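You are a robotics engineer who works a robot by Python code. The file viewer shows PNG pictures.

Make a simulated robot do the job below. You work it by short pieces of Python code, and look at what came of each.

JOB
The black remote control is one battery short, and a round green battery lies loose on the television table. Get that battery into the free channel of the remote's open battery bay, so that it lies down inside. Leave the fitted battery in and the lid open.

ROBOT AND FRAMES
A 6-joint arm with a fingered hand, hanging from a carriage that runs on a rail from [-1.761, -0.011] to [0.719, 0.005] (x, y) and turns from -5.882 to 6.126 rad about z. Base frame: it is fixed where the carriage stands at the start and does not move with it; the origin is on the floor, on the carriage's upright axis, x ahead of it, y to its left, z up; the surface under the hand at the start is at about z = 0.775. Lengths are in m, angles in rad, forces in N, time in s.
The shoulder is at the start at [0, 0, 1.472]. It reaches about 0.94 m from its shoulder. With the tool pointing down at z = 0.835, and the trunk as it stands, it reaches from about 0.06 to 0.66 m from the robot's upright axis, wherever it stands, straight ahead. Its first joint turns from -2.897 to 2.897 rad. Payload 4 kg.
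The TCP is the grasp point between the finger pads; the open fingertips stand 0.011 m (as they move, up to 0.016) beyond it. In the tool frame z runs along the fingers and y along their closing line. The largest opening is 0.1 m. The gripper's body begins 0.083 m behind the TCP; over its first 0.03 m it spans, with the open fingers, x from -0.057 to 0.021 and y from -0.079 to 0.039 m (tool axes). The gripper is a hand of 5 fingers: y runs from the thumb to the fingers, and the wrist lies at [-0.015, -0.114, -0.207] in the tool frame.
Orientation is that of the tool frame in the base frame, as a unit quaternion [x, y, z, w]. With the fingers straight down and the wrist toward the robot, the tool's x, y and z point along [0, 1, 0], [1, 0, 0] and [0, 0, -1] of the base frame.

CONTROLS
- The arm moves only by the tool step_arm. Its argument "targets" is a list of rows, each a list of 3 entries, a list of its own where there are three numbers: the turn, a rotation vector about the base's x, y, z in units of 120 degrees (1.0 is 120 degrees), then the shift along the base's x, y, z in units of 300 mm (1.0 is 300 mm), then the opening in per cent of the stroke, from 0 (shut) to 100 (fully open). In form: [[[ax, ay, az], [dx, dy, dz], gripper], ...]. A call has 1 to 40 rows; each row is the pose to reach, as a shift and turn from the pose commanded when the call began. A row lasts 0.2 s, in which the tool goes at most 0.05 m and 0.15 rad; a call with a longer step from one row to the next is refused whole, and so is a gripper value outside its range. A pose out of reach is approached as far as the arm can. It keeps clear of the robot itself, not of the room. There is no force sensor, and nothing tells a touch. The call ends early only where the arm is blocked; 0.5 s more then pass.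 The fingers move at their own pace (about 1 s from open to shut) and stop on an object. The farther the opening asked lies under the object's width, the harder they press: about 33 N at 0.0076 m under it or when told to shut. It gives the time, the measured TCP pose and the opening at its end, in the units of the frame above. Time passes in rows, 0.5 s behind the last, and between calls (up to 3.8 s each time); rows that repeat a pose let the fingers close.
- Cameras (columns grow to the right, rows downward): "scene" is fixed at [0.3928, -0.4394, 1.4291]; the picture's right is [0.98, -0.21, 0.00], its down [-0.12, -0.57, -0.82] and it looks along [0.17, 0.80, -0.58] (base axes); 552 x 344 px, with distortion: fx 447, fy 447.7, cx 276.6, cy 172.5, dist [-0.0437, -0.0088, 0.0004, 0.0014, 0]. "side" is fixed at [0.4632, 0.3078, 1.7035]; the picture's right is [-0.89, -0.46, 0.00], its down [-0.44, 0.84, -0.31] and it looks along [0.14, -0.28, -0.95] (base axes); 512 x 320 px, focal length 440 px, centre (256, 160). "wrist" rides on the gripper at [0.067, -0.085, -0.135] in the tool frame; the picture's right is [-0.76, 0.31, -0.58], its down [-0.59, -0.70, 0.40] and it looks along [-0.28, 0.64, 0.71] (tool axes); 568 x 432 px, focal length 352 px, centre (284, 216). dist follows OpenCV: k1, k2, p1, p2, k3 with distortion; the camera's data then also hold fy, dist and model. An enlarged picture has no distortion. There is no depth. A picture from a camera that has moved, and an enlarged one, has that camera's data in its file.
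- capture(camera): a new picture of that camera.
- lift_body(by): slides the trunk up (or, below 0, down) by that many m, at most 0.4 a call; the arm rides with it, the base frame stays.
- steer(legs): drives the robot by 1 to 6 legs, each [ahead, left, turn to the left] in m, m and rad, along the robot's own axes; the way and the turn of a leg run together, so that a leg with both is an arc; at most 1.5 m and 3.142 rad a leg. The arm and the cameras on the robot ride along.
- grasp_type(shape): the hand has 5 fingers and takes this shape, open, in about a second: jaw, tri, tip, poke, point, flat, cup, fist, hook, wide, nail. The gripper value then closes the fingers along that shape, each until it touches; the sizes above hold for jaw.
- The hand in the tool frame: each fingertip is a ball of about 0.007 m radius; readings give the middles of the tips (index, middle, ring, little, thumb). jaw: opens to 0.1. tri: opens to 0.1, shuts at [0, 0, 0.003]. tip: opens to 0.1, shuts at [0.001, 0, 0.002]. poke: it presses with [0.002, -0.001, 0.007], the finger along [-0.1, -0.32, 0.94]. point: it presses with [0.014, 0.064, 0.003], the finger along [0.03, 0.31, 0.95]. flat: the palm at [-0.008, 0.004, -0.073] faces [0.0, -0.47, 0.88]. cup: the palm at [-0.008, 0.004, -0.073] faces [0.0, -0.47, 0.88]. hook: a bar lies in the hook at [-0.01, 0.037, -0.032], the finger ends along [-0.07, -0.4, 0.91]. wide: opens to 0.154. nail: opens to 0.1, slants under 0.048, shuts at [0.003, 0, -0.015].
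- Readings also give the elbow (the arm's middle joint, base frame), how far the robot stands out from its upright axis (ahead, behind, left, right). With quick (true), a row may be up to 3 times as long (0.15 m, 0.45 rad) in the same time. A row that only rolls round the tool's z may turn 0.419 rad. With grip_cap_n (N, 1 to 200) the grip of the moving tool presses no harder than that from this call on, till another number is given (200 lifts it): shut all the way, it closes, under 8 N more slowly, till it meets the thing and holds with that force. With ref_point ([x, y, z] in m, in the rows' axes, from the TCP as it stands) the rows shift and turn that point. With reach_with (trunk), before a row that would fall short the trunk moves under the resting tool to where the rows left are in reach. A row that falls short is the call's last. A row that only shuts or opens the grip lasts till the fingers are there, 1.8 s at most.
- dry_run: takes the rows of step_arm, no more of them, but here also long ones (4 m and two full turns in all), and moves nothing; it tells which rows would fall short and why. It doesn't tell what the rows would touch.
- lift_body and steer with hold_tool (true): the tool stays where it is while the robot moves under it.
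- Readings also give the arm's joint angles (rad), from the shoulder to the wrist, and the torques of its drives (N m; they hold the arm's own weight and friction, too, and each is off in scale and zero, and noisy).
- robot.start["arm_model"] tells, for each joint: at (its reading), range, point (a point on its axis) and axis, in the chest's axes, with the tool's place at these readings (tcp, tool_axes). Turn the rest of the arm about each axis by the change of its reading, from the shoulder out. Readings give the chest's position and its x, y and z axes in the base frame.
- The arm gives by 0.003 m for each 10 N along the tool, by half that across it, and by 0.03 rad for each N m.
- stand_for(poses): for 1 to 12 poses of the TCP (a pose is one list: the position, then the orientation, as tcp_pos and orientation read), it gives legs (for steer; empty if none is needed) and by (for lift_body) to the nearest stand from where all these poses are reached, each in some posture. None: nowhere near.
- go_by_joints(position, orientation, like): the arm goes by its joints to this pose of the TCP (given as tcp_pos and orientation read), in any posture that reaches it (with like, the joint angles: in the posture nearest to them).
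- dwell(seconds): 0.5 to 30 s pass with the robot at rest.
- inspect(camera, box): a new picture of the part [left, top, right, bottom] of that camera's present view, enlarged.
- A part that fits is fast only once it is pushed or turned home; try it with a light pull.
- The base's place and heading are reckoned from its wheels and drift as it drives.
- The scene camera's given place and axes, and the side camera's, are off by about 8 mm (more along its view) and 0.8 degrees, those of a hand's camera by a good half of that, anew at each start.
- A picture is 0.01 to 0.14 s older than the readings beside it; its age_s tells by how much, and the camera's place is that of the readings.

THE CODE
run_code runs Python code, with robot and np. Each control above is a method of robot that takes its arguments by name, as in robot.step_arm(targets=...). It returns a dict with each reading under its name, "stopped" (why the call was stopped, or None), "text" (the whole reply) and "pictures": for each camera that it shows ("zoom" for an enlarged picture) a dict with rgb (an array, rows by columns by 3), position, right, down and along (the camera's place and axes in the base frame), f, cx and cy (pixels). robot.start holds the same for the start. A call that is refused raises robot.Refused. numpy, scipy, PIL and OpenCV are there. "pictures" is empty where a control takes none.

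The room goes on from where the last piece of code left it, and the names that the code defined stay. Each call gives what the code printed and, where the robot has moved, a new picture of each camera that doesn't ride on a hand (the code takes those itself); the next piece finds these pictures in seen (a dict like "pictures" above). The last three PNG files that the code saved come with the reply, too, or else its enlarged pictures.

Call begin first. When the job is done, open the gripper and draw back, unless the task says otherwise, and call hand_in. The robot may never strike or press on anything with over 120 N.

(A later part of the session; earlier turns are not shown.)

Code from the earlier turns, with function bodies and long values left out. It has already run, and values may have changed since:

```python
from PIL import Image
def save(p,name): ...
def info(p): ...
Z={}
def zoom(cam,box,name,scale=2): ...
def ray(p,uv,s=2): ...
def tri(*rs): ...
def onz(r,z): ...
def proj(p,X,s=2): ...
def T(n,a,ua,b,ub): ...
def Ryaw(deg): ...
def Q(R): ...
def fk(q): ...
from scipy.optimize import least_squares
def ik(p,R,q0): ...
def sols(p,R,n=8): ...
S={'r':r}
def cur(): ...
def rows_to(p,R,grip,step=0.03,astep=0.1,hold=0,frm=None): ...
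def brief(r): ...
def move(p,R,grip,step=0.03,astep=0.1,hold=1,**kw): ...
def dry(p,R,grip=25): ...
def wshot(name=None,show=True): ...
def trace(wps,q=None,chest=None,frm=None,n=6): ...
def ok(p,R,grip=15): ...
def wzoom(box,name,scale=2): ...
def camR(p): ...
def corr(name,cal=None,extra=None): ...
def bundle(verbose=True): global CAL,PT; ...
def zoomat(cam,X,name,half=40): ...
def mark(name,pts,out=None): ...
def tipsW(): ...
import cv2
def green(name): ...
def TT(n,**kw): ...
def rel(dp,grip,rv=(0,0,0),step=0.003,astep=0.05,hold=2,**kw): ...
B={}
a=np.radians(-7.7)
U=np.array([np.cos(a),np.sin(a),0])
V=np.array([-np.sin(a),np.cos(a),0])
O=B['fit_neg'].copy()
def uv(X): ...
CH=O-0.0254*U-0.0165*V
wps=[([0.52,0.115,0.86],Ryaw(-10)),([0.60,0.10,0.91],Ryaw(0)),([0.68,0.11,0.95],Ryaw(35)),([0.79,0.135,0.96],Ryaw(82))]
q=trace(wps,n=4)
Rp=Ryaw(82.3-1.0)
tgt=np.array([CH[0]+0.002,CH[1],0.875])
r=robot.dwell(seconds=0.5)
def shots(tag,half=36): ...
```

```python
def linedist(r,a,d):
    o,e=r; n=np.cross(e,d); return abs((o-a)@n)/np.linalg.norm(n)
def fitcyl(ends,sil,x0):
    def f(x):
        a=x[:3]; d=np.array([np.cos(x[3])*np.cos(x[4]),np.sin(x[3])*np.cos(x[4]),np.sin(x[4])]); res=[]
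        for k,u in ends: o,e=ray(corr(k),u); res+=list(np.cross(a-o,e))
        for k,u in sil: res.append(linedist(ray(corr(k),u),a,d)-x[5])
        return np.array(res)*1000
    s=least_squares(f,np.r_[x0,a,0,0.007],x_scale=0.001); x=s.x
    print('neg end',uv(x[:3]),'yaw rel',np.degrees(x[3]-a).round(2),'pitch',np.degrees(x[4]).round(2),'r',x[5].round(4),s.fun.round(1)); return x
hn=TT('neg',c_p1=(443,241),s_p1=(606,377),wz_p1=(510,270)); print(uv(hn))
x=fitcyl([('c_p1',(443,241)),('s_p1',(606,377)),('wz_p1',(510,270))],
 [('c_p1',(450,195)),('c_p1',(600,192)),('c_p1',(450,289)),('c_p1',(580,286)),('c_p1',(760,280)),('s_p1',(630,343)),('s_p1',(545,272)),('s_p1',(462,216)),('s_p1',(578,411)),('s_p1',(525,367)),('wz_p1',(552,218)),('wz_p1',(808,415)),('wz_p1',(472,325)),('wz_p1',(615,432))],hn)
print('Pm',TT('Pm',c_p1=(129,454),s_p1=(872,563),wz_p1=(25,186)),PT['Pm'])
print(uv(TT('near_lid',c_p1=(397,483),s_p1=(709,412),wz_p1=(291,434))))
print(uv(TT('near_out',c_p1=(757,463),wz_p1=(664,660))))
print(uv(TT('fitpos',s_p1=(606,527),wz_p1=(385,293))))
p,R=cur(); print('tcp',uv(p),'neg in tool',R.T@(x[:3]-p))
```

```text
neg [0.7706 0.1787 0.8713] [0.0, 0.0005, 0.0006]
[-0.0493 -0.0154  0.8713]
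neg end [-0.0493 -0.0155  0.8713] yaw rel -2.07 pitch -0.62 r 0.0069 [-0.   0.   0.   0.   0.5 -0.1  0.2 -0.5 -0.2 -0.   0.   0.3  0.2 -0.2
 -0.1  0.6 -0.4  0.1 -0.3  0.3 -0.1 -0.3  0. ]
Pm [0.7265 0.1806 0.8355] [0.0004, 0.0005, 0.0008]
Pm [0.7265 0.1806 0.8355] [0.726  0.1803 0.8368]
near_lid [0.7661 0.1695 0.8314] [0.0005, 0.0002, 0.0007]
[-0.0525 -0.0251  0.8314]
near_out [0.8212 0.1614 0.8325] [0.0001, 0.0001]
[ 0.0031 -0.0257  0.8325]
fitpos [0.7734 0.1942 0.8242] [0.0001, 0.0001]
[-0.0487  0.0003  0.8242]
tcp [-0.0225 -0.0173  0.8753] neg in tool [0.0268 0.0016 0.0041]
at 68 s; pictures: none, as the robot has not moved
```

```python
rel(-0.001*U+[0,0,-0.020],0,rv=[0,0,np.radians(2.0)],step=0.003,hold=3)
r=robot.dwell(seconds=0.5); S['r']=r; brief(r); print(uv(cur()[0]))
shots('p2',42)
```

```text
tcp [0.7961, 0.1755, 0.8551] rotvec [ 0.2  0.4 83.2] open 0.0124 q [0.014, 0.496, 0.0, 0.627, -0.981, -0.768, -0.639] tq [0.21, 17.22, -0.06, 6.31, -0.81, 0.62, 0.11] stopped None chest [0.339, 0.0019, 1.5326]
   tips [[0.0082, 0.013, 0.0026], [-0.0086, 0.0118, 0.0027], [-0.0005, -0.0118, 0.0032]]
tcp [0.796, 0.1754, 0.855] rotvec [ 0.2  0.2 83.1] open 0.0124 q [0.014, 0.496, 0.0, 0.627, -0.981, -0.768, -0.639] tq [0.27, 17.55, -0.02, 6.12, -0.81, 0.66, 0.05] stopped None chest [0.339, 0.0019, 1.5326]
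[-0.0237 -0.0153  0.855 ]
c_p2 (1104, 694) 2904.7 -548.8 -130.0
s_p2 (1024, 640) 2654.2 950.3 120.8
wz_p2 (1136, 864) 845.1 365.6 38.4
at 71 s; pictures: scene, side, c_p2.png, s_p2.png, wz_p2.png
```

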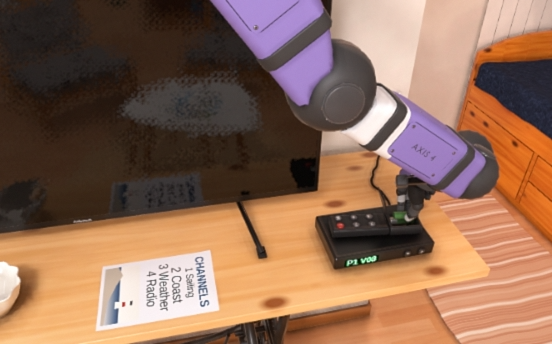

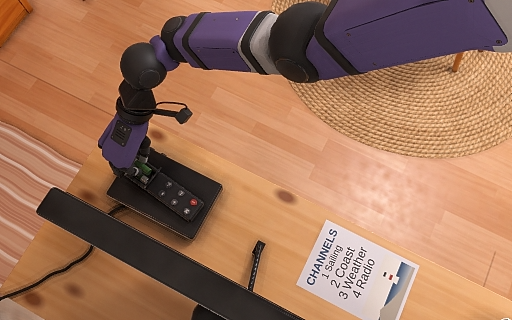

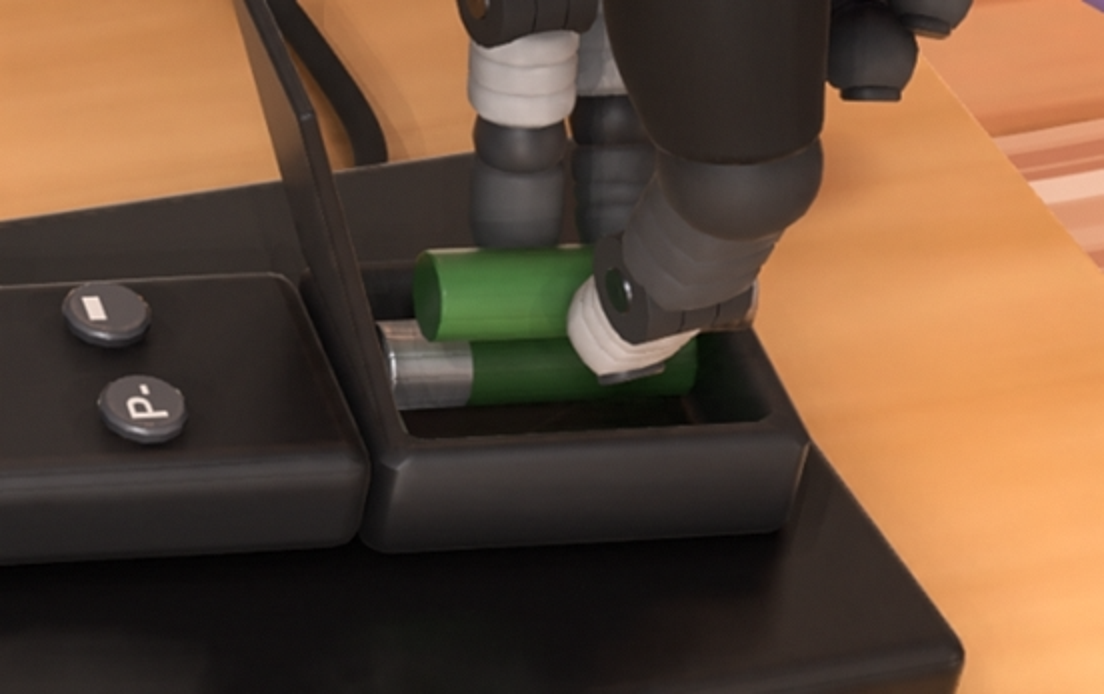

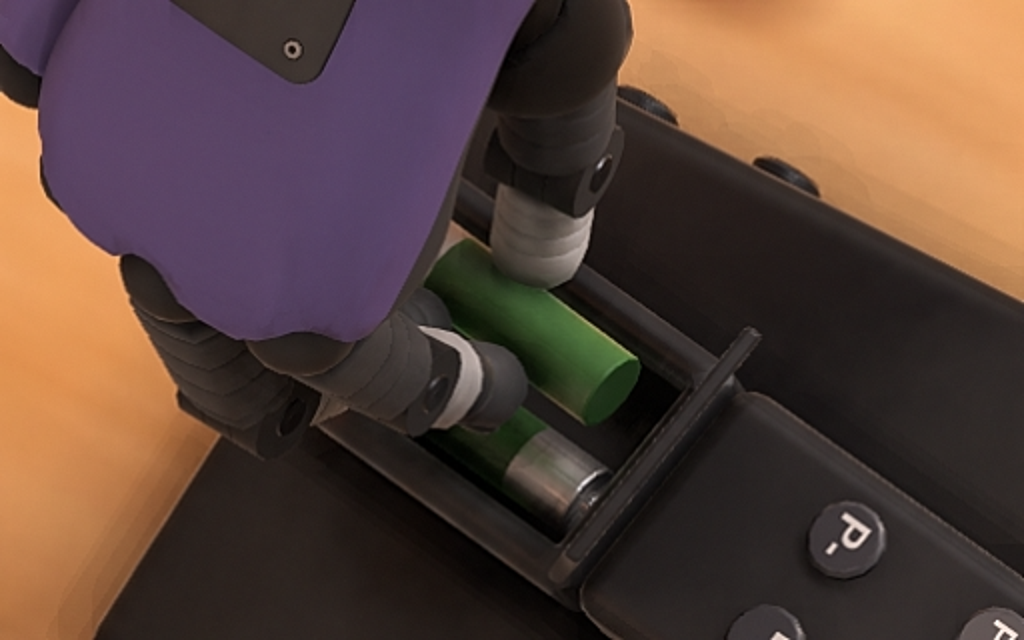

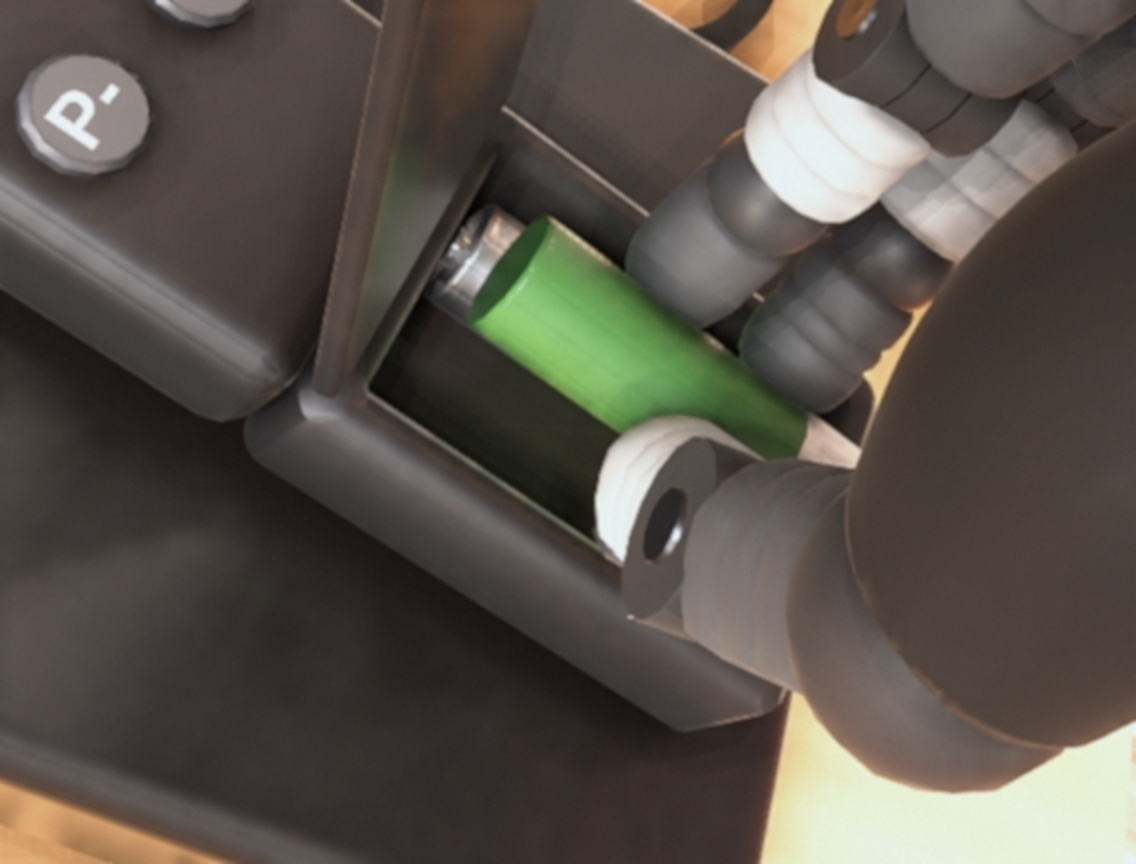

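```python
hn=TT('neg',c_p2=(428,296),s_p2=(613,391),wz_p2=(511,270)); print(uv(hn))
x=fitcyl([('c_p2',(428,296)),('s_p2',(613,391)),('wz_p2',(511,270))],
 [('c_p2',(432,249)),('c_p2',(590,244)),('c_p2',(436,342)),('c_p2',(565,337)),('c_p2',(740,330)),('s_p2',(637,359)),('s_p2',(550,291)),('s_p2',(470,238)),('s_p2',(587,425)),('s_p2',(532,384)),('wz_p2',(552,217)),('wz_p2',(808,414)),('wz_p2',(473,325)),('wz_p2',(617,432))],hn)
print(uv(TT('near_lid',c_p2=(410,437),s_p2=(686,388),wz_p2=(367,388))))
print('pos face from scene',uv(onz(ray(corr('c_p2'),(746,285)),x[2])))
def ring(c,d,r,n=24):
    e1=np.cross(d,[0,0,1]);e1/=np.linalg.norm(e1);e2=np.cross(d,e1)
    return [c+r*(np.cos(t)*e1+np.sin(t)*e2) for t in np.linspace(0,2*np.pi,n)]
def overlay(name,polys):
    im=Z[name]['rgb'].astype(float)/255; im=(np.clip(im*1.6,0,1)**0.8*255).astype('uint8')
    im=cv2.resize(im,None,fx=2,fy=2,interpolation=cv2.INTER_CUBIC); C=corr(name)
    for P,col in polys: cv2.polylines(im,[np.round(np.array([proj(C,X) for X in P])*8).astype(np.int32)],False,col,1,cv2.LINE_AA,3)
    Image.fromarray(im).save(name+'_o.png')
def XW(u,v,z): X=O+u*U+v*V; X[2]=z; return X
rim=[XW(-.0527,-.0255,.8325),XW(.0023,-.0255,.8325),XW(.0023,.009,.8325),XW(-.0527,.009,.8325),XW(-.0527,-.0255,.8325)]
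d=np.array([np.cos(x[3])*np.cos(x[4]),np.sin(x[3])*np.cos(x[4]),np.sin(x[4])])
polys=[(rim,(255,255,0)),(ring(x[:3],d,.007),(255,0,0)),(ring(x[:3]+.049*d,d,.007),(255,0,0)),(ring(XW(0,0,.8243),U,.007),(0,255,255)),(ring(XW(-.049,0,.8243),U,.007),(0,255,255))]
for n in ('c_p2','s_p2','wz_p2'): overlay(n,polys)
```

```text
neg [0.7695 0.1793 0.8522] [0.0008, 0.0006, 0.0013]
[-0.0505 -0.015   0.8522]
neg end [-0.0505 -0.015   0.8523] yaw rel -0.49 pitch -1.44 r 0.007 [-0.8  0.3 -0.2 -0.3  0.5 -0.2  1.  -0.7 -0.  -0.8 -0.6  0.9  0.7  0.3
  0.   0.7  0.1 -0.3 -0.5  1.   1.  -1.3 -1.2]
near_lid [0.7659 0.1701 0.832 ] [0.0006, 0.0005, 0.001]
[-0.0528 -0.0246  0.832 ]
pos face from scene [-0.0017 -0.0175  0.8523]
at 71 s; pictures: c_p2_o.png, s_p2_o.png, wz_p2_o.png
```

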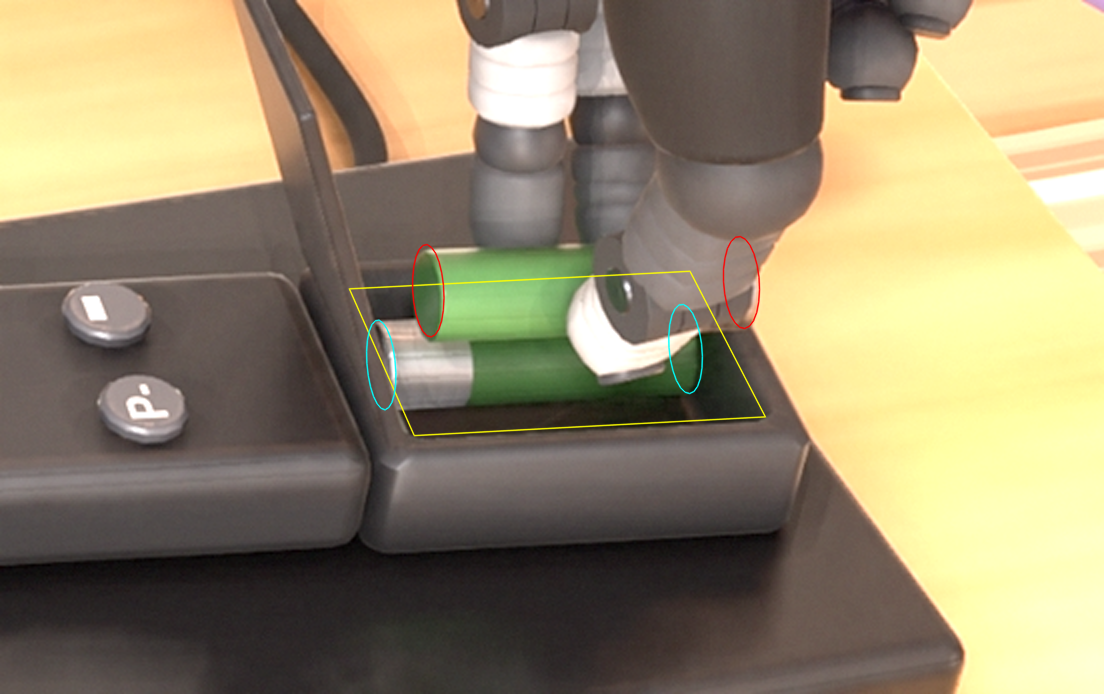

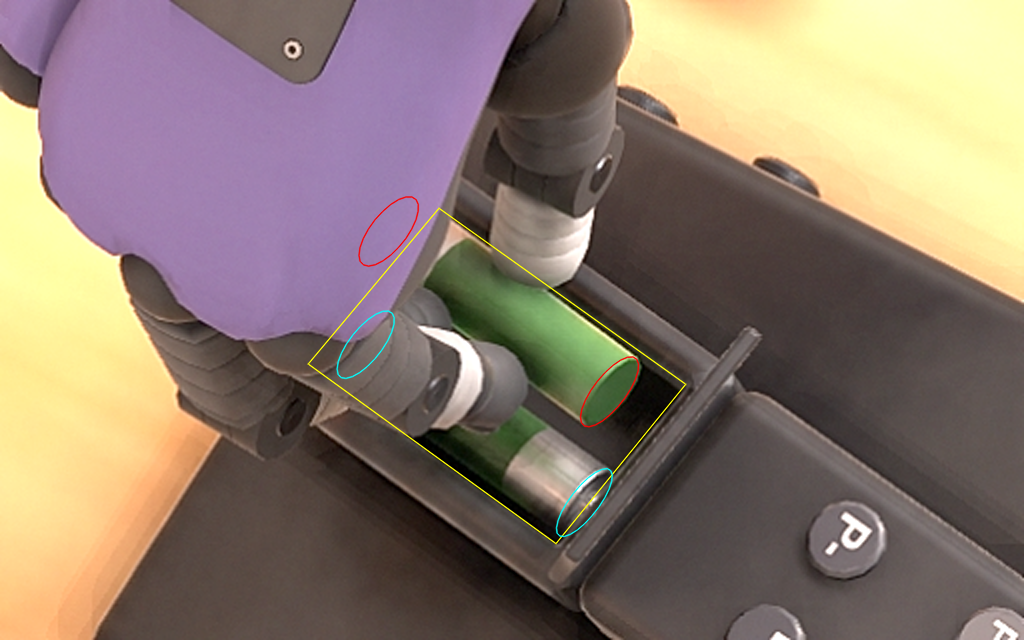

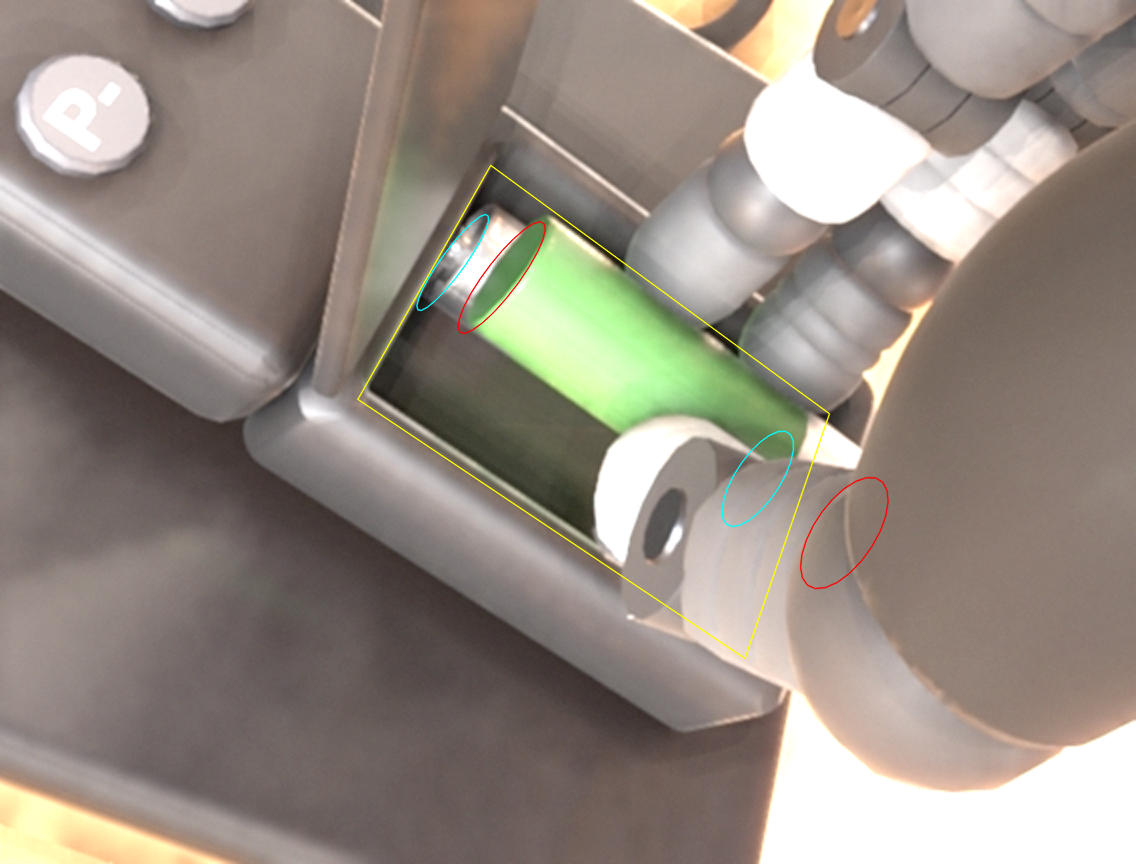

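```python
rel(-0.0005*V+[0,0,-0.009],0,step=0.002,hold=3)
r=robot.dwell(seconds=0.5); S['r']=r; brief(r); print(uv(cur()[0]))
shots('p3',42)
for n in ('c_p3','s_p3','wz_p3'): overlay(n,[(rim,(255,255,0))])
```

```text
tcp [0.7945, 0.1728, 0.8464] rotvec [ 0.2  0.2 83.1] open 0.0124 q [0.014, 0.515, 0.0, 0.557, -0.941, -0.738, -0.696] tq [0.22, 17.59, 0.05, 5.98, -0.86, 0.62, 0.1] stopped None chest [0.339, 0.0019, 1.5326]
   tips [[0.0082, 0.013, 0.0026], [-0.0086, 0.0118, 0.0027], [-0.0005, -0.0118, 0.0032]]
tcp [0.7945, 0.1729, 0.8464] rotvec [ 0.2  0.2 83.1] open 0.0124 q [0.014, 0.515, 0.0, 0.557, -0.941, -0.738, -0.696] tq [0.24, 17.99, -0.06, 5.81, -0.87, 0.63, 0.06] stopped None chest [0.339, 0.0019, 1.5326]
[-0.0249 -0.018   0.8464]
c_p3 (1104, 694) 2904.7 -542.3 -143.0
s_p3 (1024, 640) 2654.2 944.3 120.8
wz_p3 (1136, 864) 845.1 365.6 38.4
at 73 s; pictures: scene, side, c_p3_o.png, s_p3_o.png, wz_p3_o.png
```

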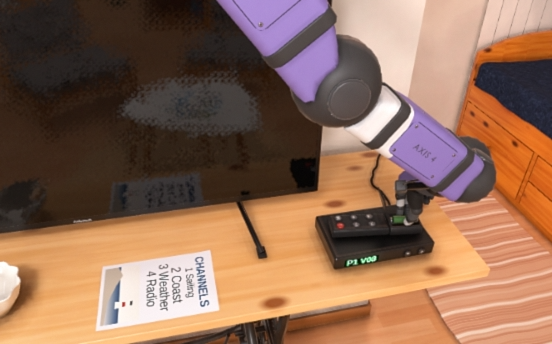

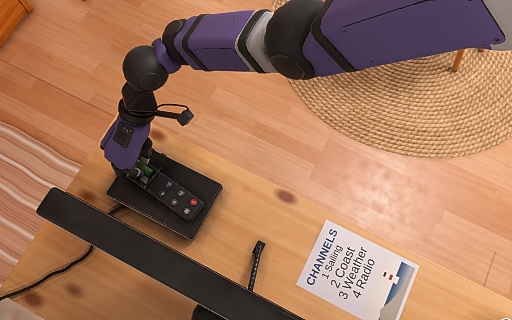

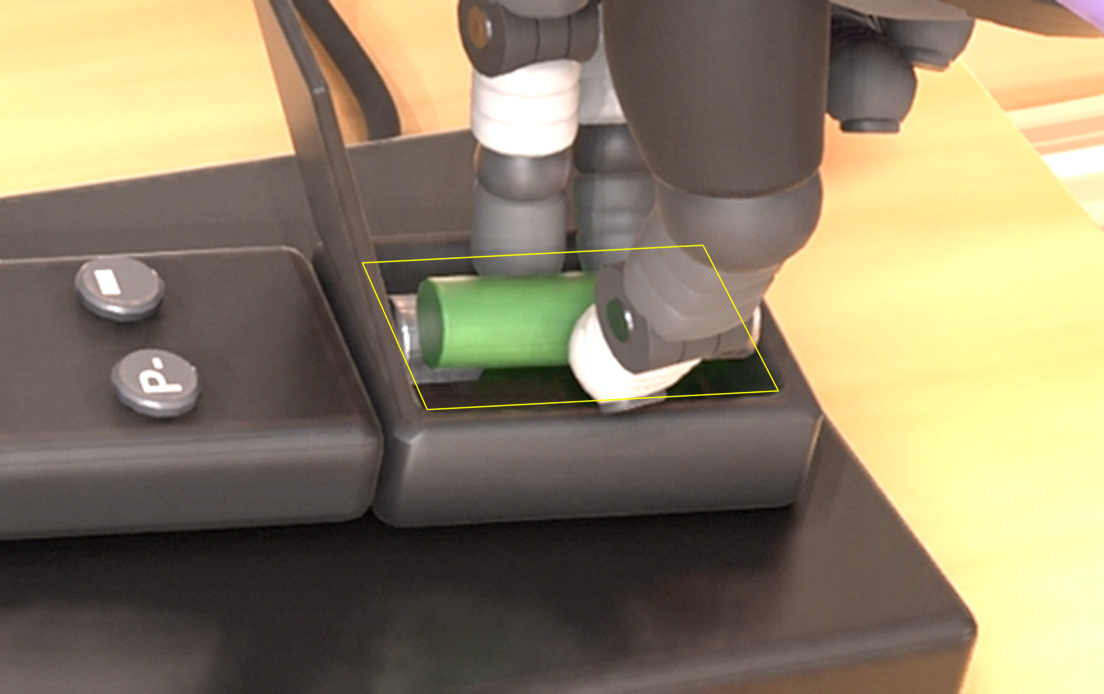

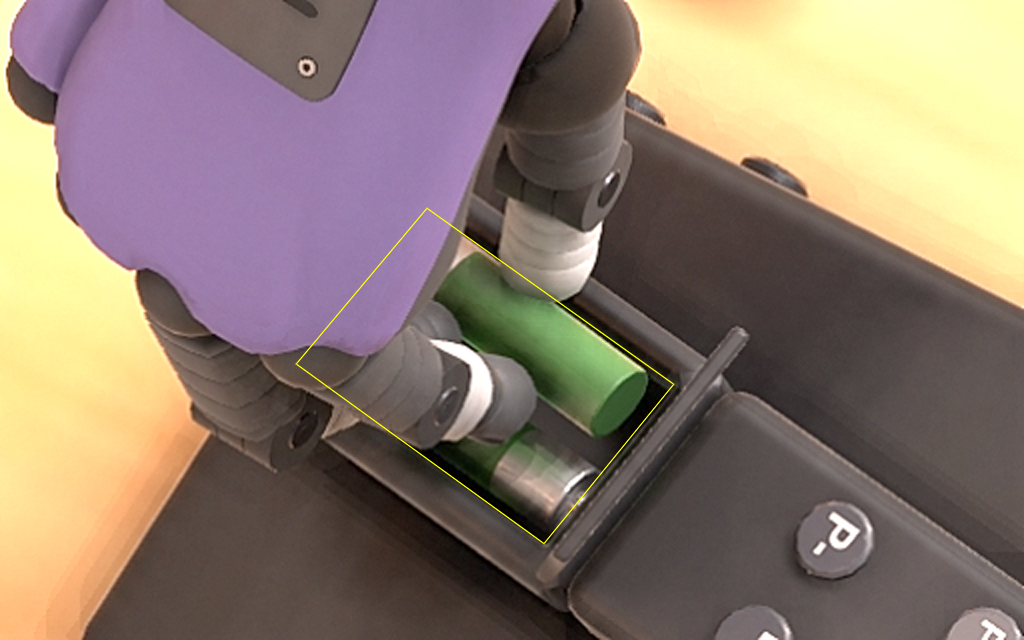

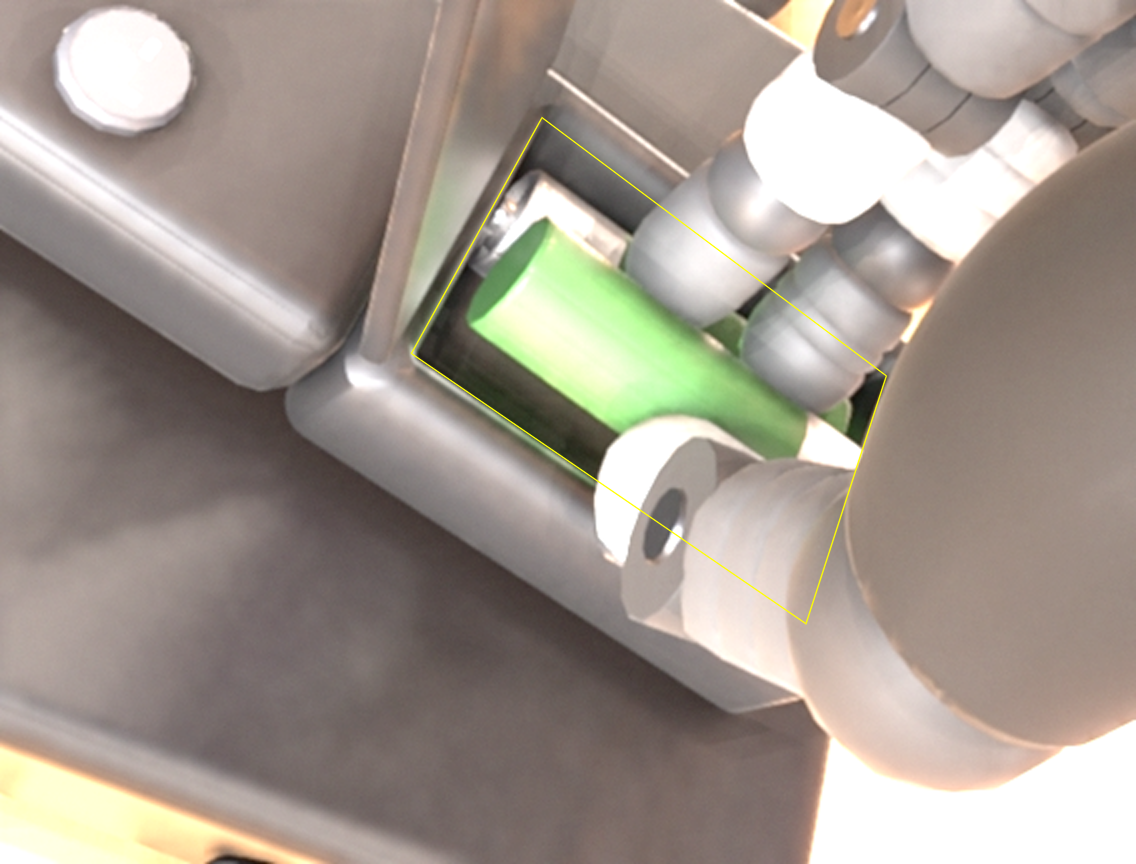

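```python
print('p3',uv(TT('neg',c_p3=(430,323),s_p3=(621,403))), uv(TT('neg',c_p3=(430,323),s_p3=(621,403),wz_p3=(510,270))))
print('p2',uv(TT('neg',c_p2=(428,296),s_p2=(613,391))))
print('corner',uv(TT('near_lid',c_p3=(423,411),s_p3=(674,388))))
print('corner',uv(TT('near_lid',c_p3=(423,411),s_p3=(674,388),wz_p3=(414,352))))
```

```text
neg [0.7686 0.1776 0.8421] [0.0001, 0.0001]
neg [0.769  0.1777 0.8421] [0.0003, 0.0004, 0.0007]
p3 [-0.0511 -0.0167  0.8421] [-0.0508 -0.0166  0.8421]
neg [0.7694 0.1788 0.8515] [0.0001, 0.0001]
p2 [-0.0506 -0.0155  0.8515]
near_lid [0.7656 0.1696 0.8318] [0.0, 0.0]
corner [-0.053  -0.0251  0.8318]
near_lid [0.7659 0.1697 0.8317] [0.0003, 0.0003, 0.0005]
corner [-0.0528 -0.025   0.8317]
at 73 s; pictures: none, as the robot has not moved
```

```python
rel([0,0,0],18,hold=4)
r=robot.dwell(seconds=0.8); S['r']=r; brief(r)
shots('p4',42)
```

```text
tcp [0.7946, 0.1729, 0.8465] rotvec [ 0.2  0.2 83.1] open 0.0192 q [0.014, 0.515, 0.0, 0.557, -0.941, -0.738, -0.695] tq [0.25, 17.62, 0.1, 5.93, -0.88, 0.62, 0.05] stopped None chest [0.339, 0.0019, 1.5326]
   tips [[0.0073, 0.0162, 0.0024], [-0.0075, 0.0168, 0.0033], [-0.0003, -0.0166, 0.0032]]
tcp [0.7945, 0.1729, 0.8465] rotvec [ 0.2  0.2 83.1] open 0.0192 q [0.014, 0.515, 0.0, 0.557, -0.941, -0.738, -0.695] tq [0.21, 17.77, -0.03, 5.91, -0.86, 0.6, 0.07] stopped None chest [0.339, 0.0019, 1.5326]
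c_p4 (1104, 694) 2904.7 -542.3 -143.0
s_p4 (1024, 640) 2654.2 944.3 120.8
wz_p4 (1136, 864) 845.1 365.6 38.4
at 76 s; pictures: scene, side, c_p4.png, s_p4.png, wz_p4.png
```

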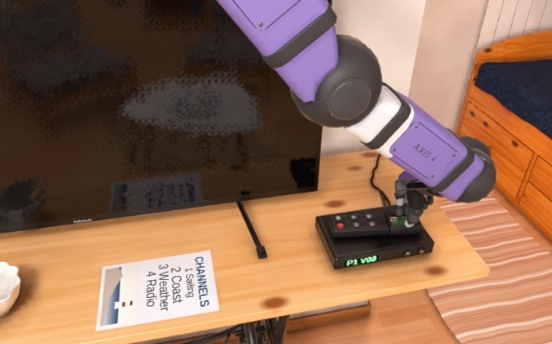

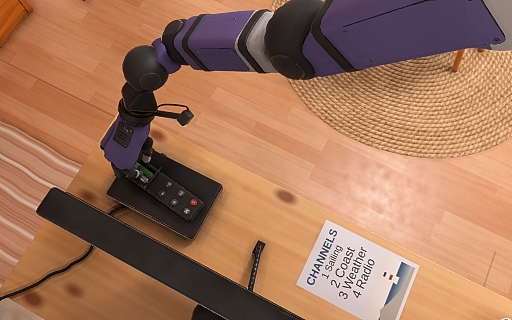

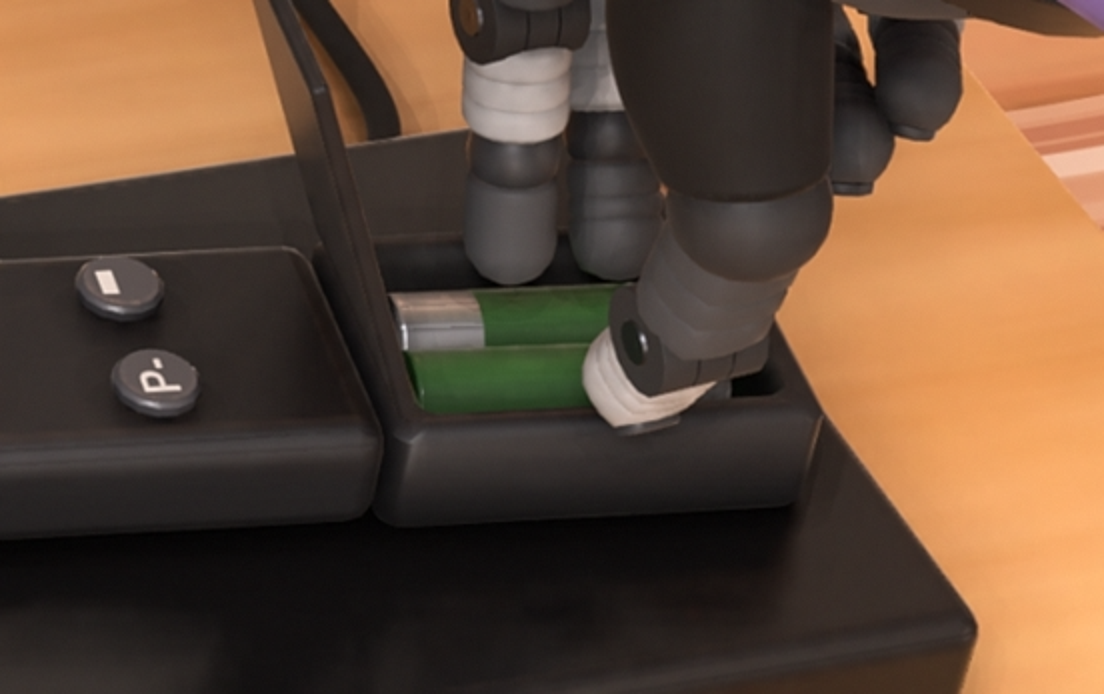

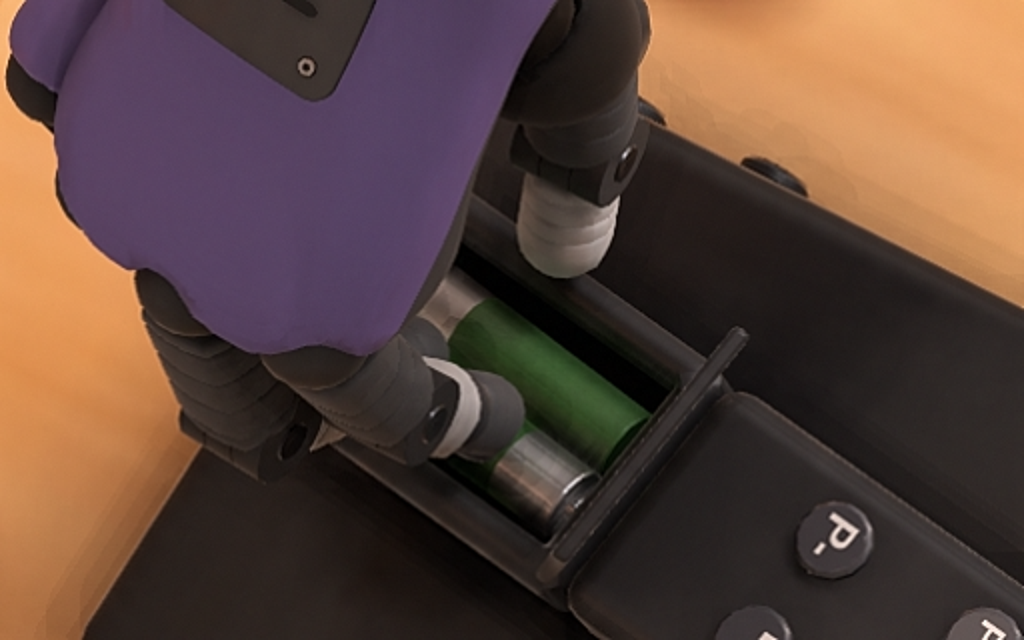

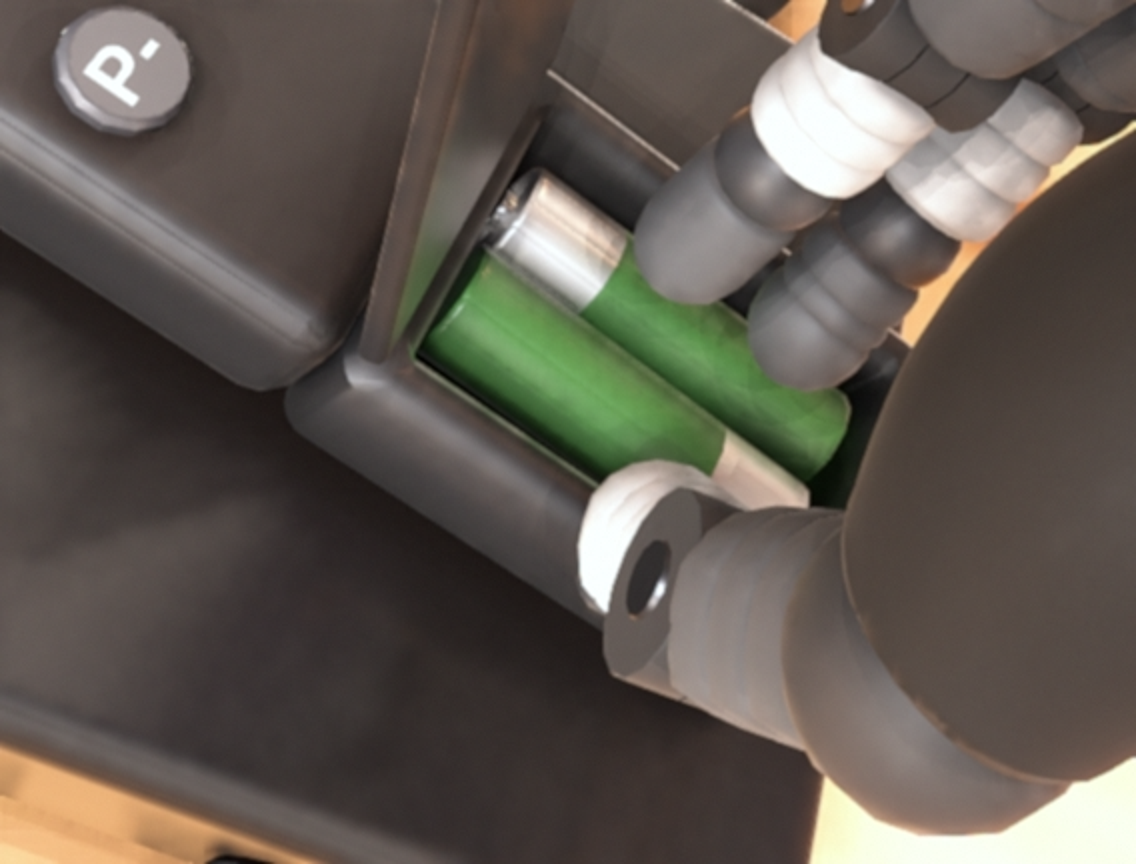

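```python
rel([0.003,0,0.03],18,step=0.006,hold=1)
rel([0.005,-0.01,0.035],18,step=0.012,hold=1)
r=robot.lift_body(by=0.09); S['r']=r; brief(r)
tgt=[0.80,0.06,1.0]
if ok(tgt,Ryaw(65),100): move(tgt,Ryaw(65),18,step=0.02); rel([0,0,0],100,hold=1,grip_cap_n=200)
r=robot.dwell(seconds=2); S['r']=r; brief(r)
zoom('side',[115,140,195,190],'s_end'); zoom('scene',[365,190,445,240],'c_end'); zoom('scene',[200,150,500,338],'c_endwide')
```

```text
tcp [0.7972, 0.1733, 0.8757] rotvec [-0.1  0.1 83.6] open 0.0192 q [0.023, 0.478, 0.0, 0.73, -1.065, -0.817, -0.543] tq [-0.08, 17.98, 0.01, 6.02, -0.64, 0.76, 0.05] stopped None chest [0.3391, 0.002, 1.5326]
   tips [[0.0073, 0.0162, 0.0024], [-0.0075, 0.0168, 0.0033], [-0.0003, -0.0166, 0.0032]]
tcp [0.8032, 0.1633, 0.9107] rotvec [-0.1  0.1 83.6] open 0.0192 q [0.056, 0.473, 0.0, 0.864, -1.225, -0.88, -0.37] tq [0.39, 17.96, 0.02, 6.3, -0.53, 0.76, 0.07] stopped None chest [0.3391, 0.0019, 1.5326]
   tips [[0.0073, 0.0162, 0.0024], [-0.0075, 0.0168, 0.0033], [-0.0003, -0.0166, 0.0032]]
tcp [0.8021, 0.1642, 1.0009] rotvec [-0.1  0.1 83.6] open 0.0192 q [0.056, 0.471, 0.0, 0.867, -1.227, -0.88, -0.368] tq [0.34, 17.28, 0.09, 6.64, -0.53, 0.67, 0.09] stopped None chest [0.3392, 0.0026, 1.6219]
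tcp [0.8004, 0.0596, 1.0001] rotvec [ 0.3 -0.2 64.9] open 0.0193 q [0.297, 0.335, 0.0, 1.089, -1.255, -0.888, -0.225] tq [0.45, 15.08, 0.14, 7.04, -0.23, 0.71, 0.03] stopped None chest [0.3392, 0.0026, 1.6219]
tcp [0.8003, 0.0596, 1.0001] rotvec [ 0.3 -0.2 64.9] open 0.0995 q [0.297, 0.335, 0.0, 1.089, -1.255, -0.89, -0.225] tq [0.3, 15.54, 0.04, 6.67, -0.34, 0.82, 0.05] stopped None chest [0.3392, 0.0026, 1.6219]
   tips [[0.0087, 0.0561, -0.0003], [-0.0074, 0.0571, 0.0039], [0.0004, -0.0579, 0.0031]]
tcp [0.8003, 0.0596, 1.0001] rotvec [ 0.3 -0.2 64.9] open 0.0995 q [0.297, 0.335, 0.0, 1.089, -1.255, -0.89, -0.225] tq [0.27, 15.31, 0.1, 6.68, -0.32, 0.83, 0.06] stopped None chest [0.3392, 0.0026, 1.6219]
s_end (1024, 640) 2813.4 902.4 128.0
c_end (1104, 694) 3048.8 -603.4 -117.6
c_endwide (1104, 694) 810.8 140.1 41.4
at 85 s; pictures: scene, side, s_end.png, c_end.png, c_endwide.png
```

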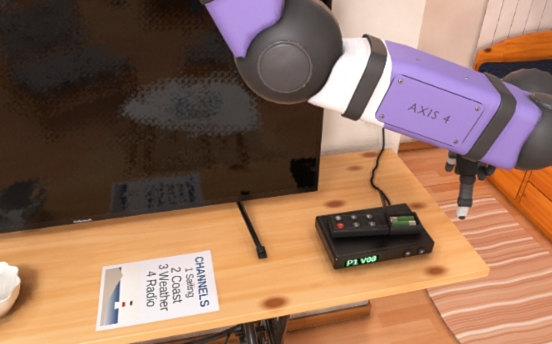

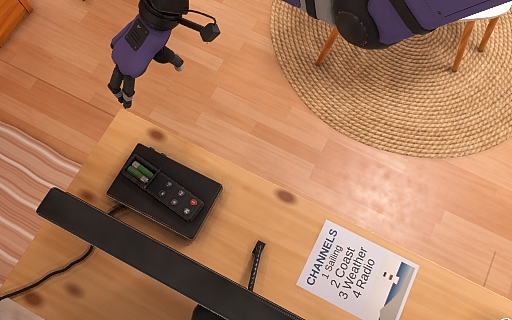

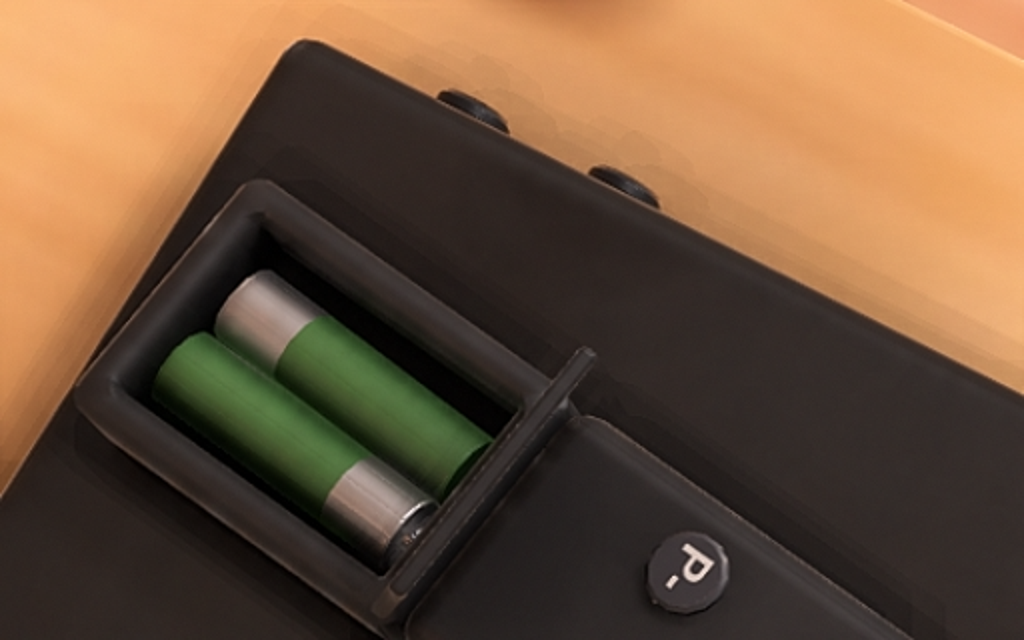

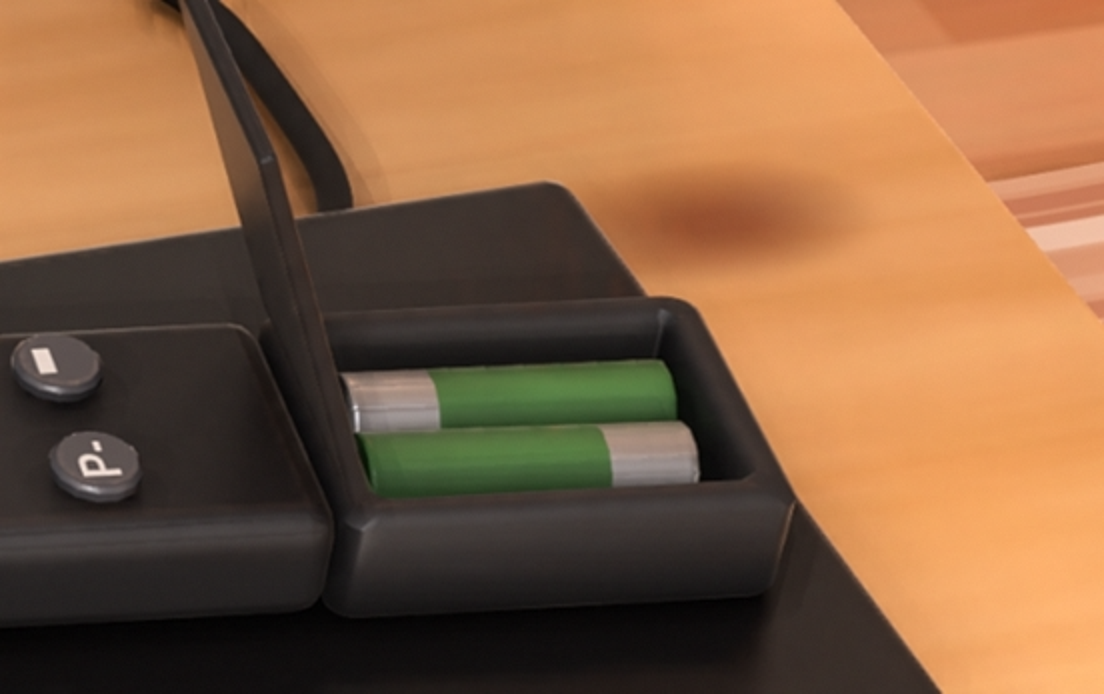

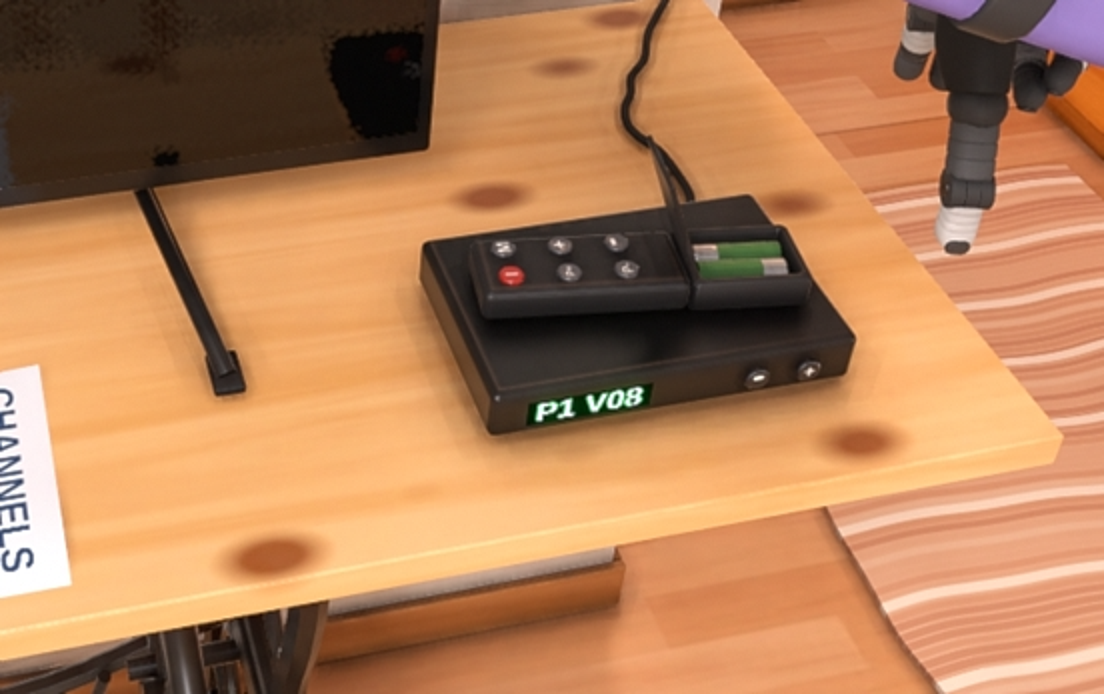

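```python
print('new + end',uv(TT('p',s_end=(243,302),c_end=(688,467))),'new - end',uv(TT('n',s_end=(468,470),c_end=(367,478))),'fitted',uv(TT('f',s_end=(180,365),c_end=(668,405))))
```

```text
p [0.8181 0.1733 0.8244] [0.0002, 0.0002]
n [0.7702 0.1807 0.8248] [0.0002, 0.0002]
f [0.8217 0.1871 0.8241] [0.0004, 0.0004]
new + end [-0.0016 -0.0144  0.8244] new - end [-0.05   -0.0135  0.8248] fitted [ 0.0001 -0.0003  0.8241]
at 85 s; pictures: none, as the robot has not moved
```

Request:
hand_in()

```text
Handed in.
```

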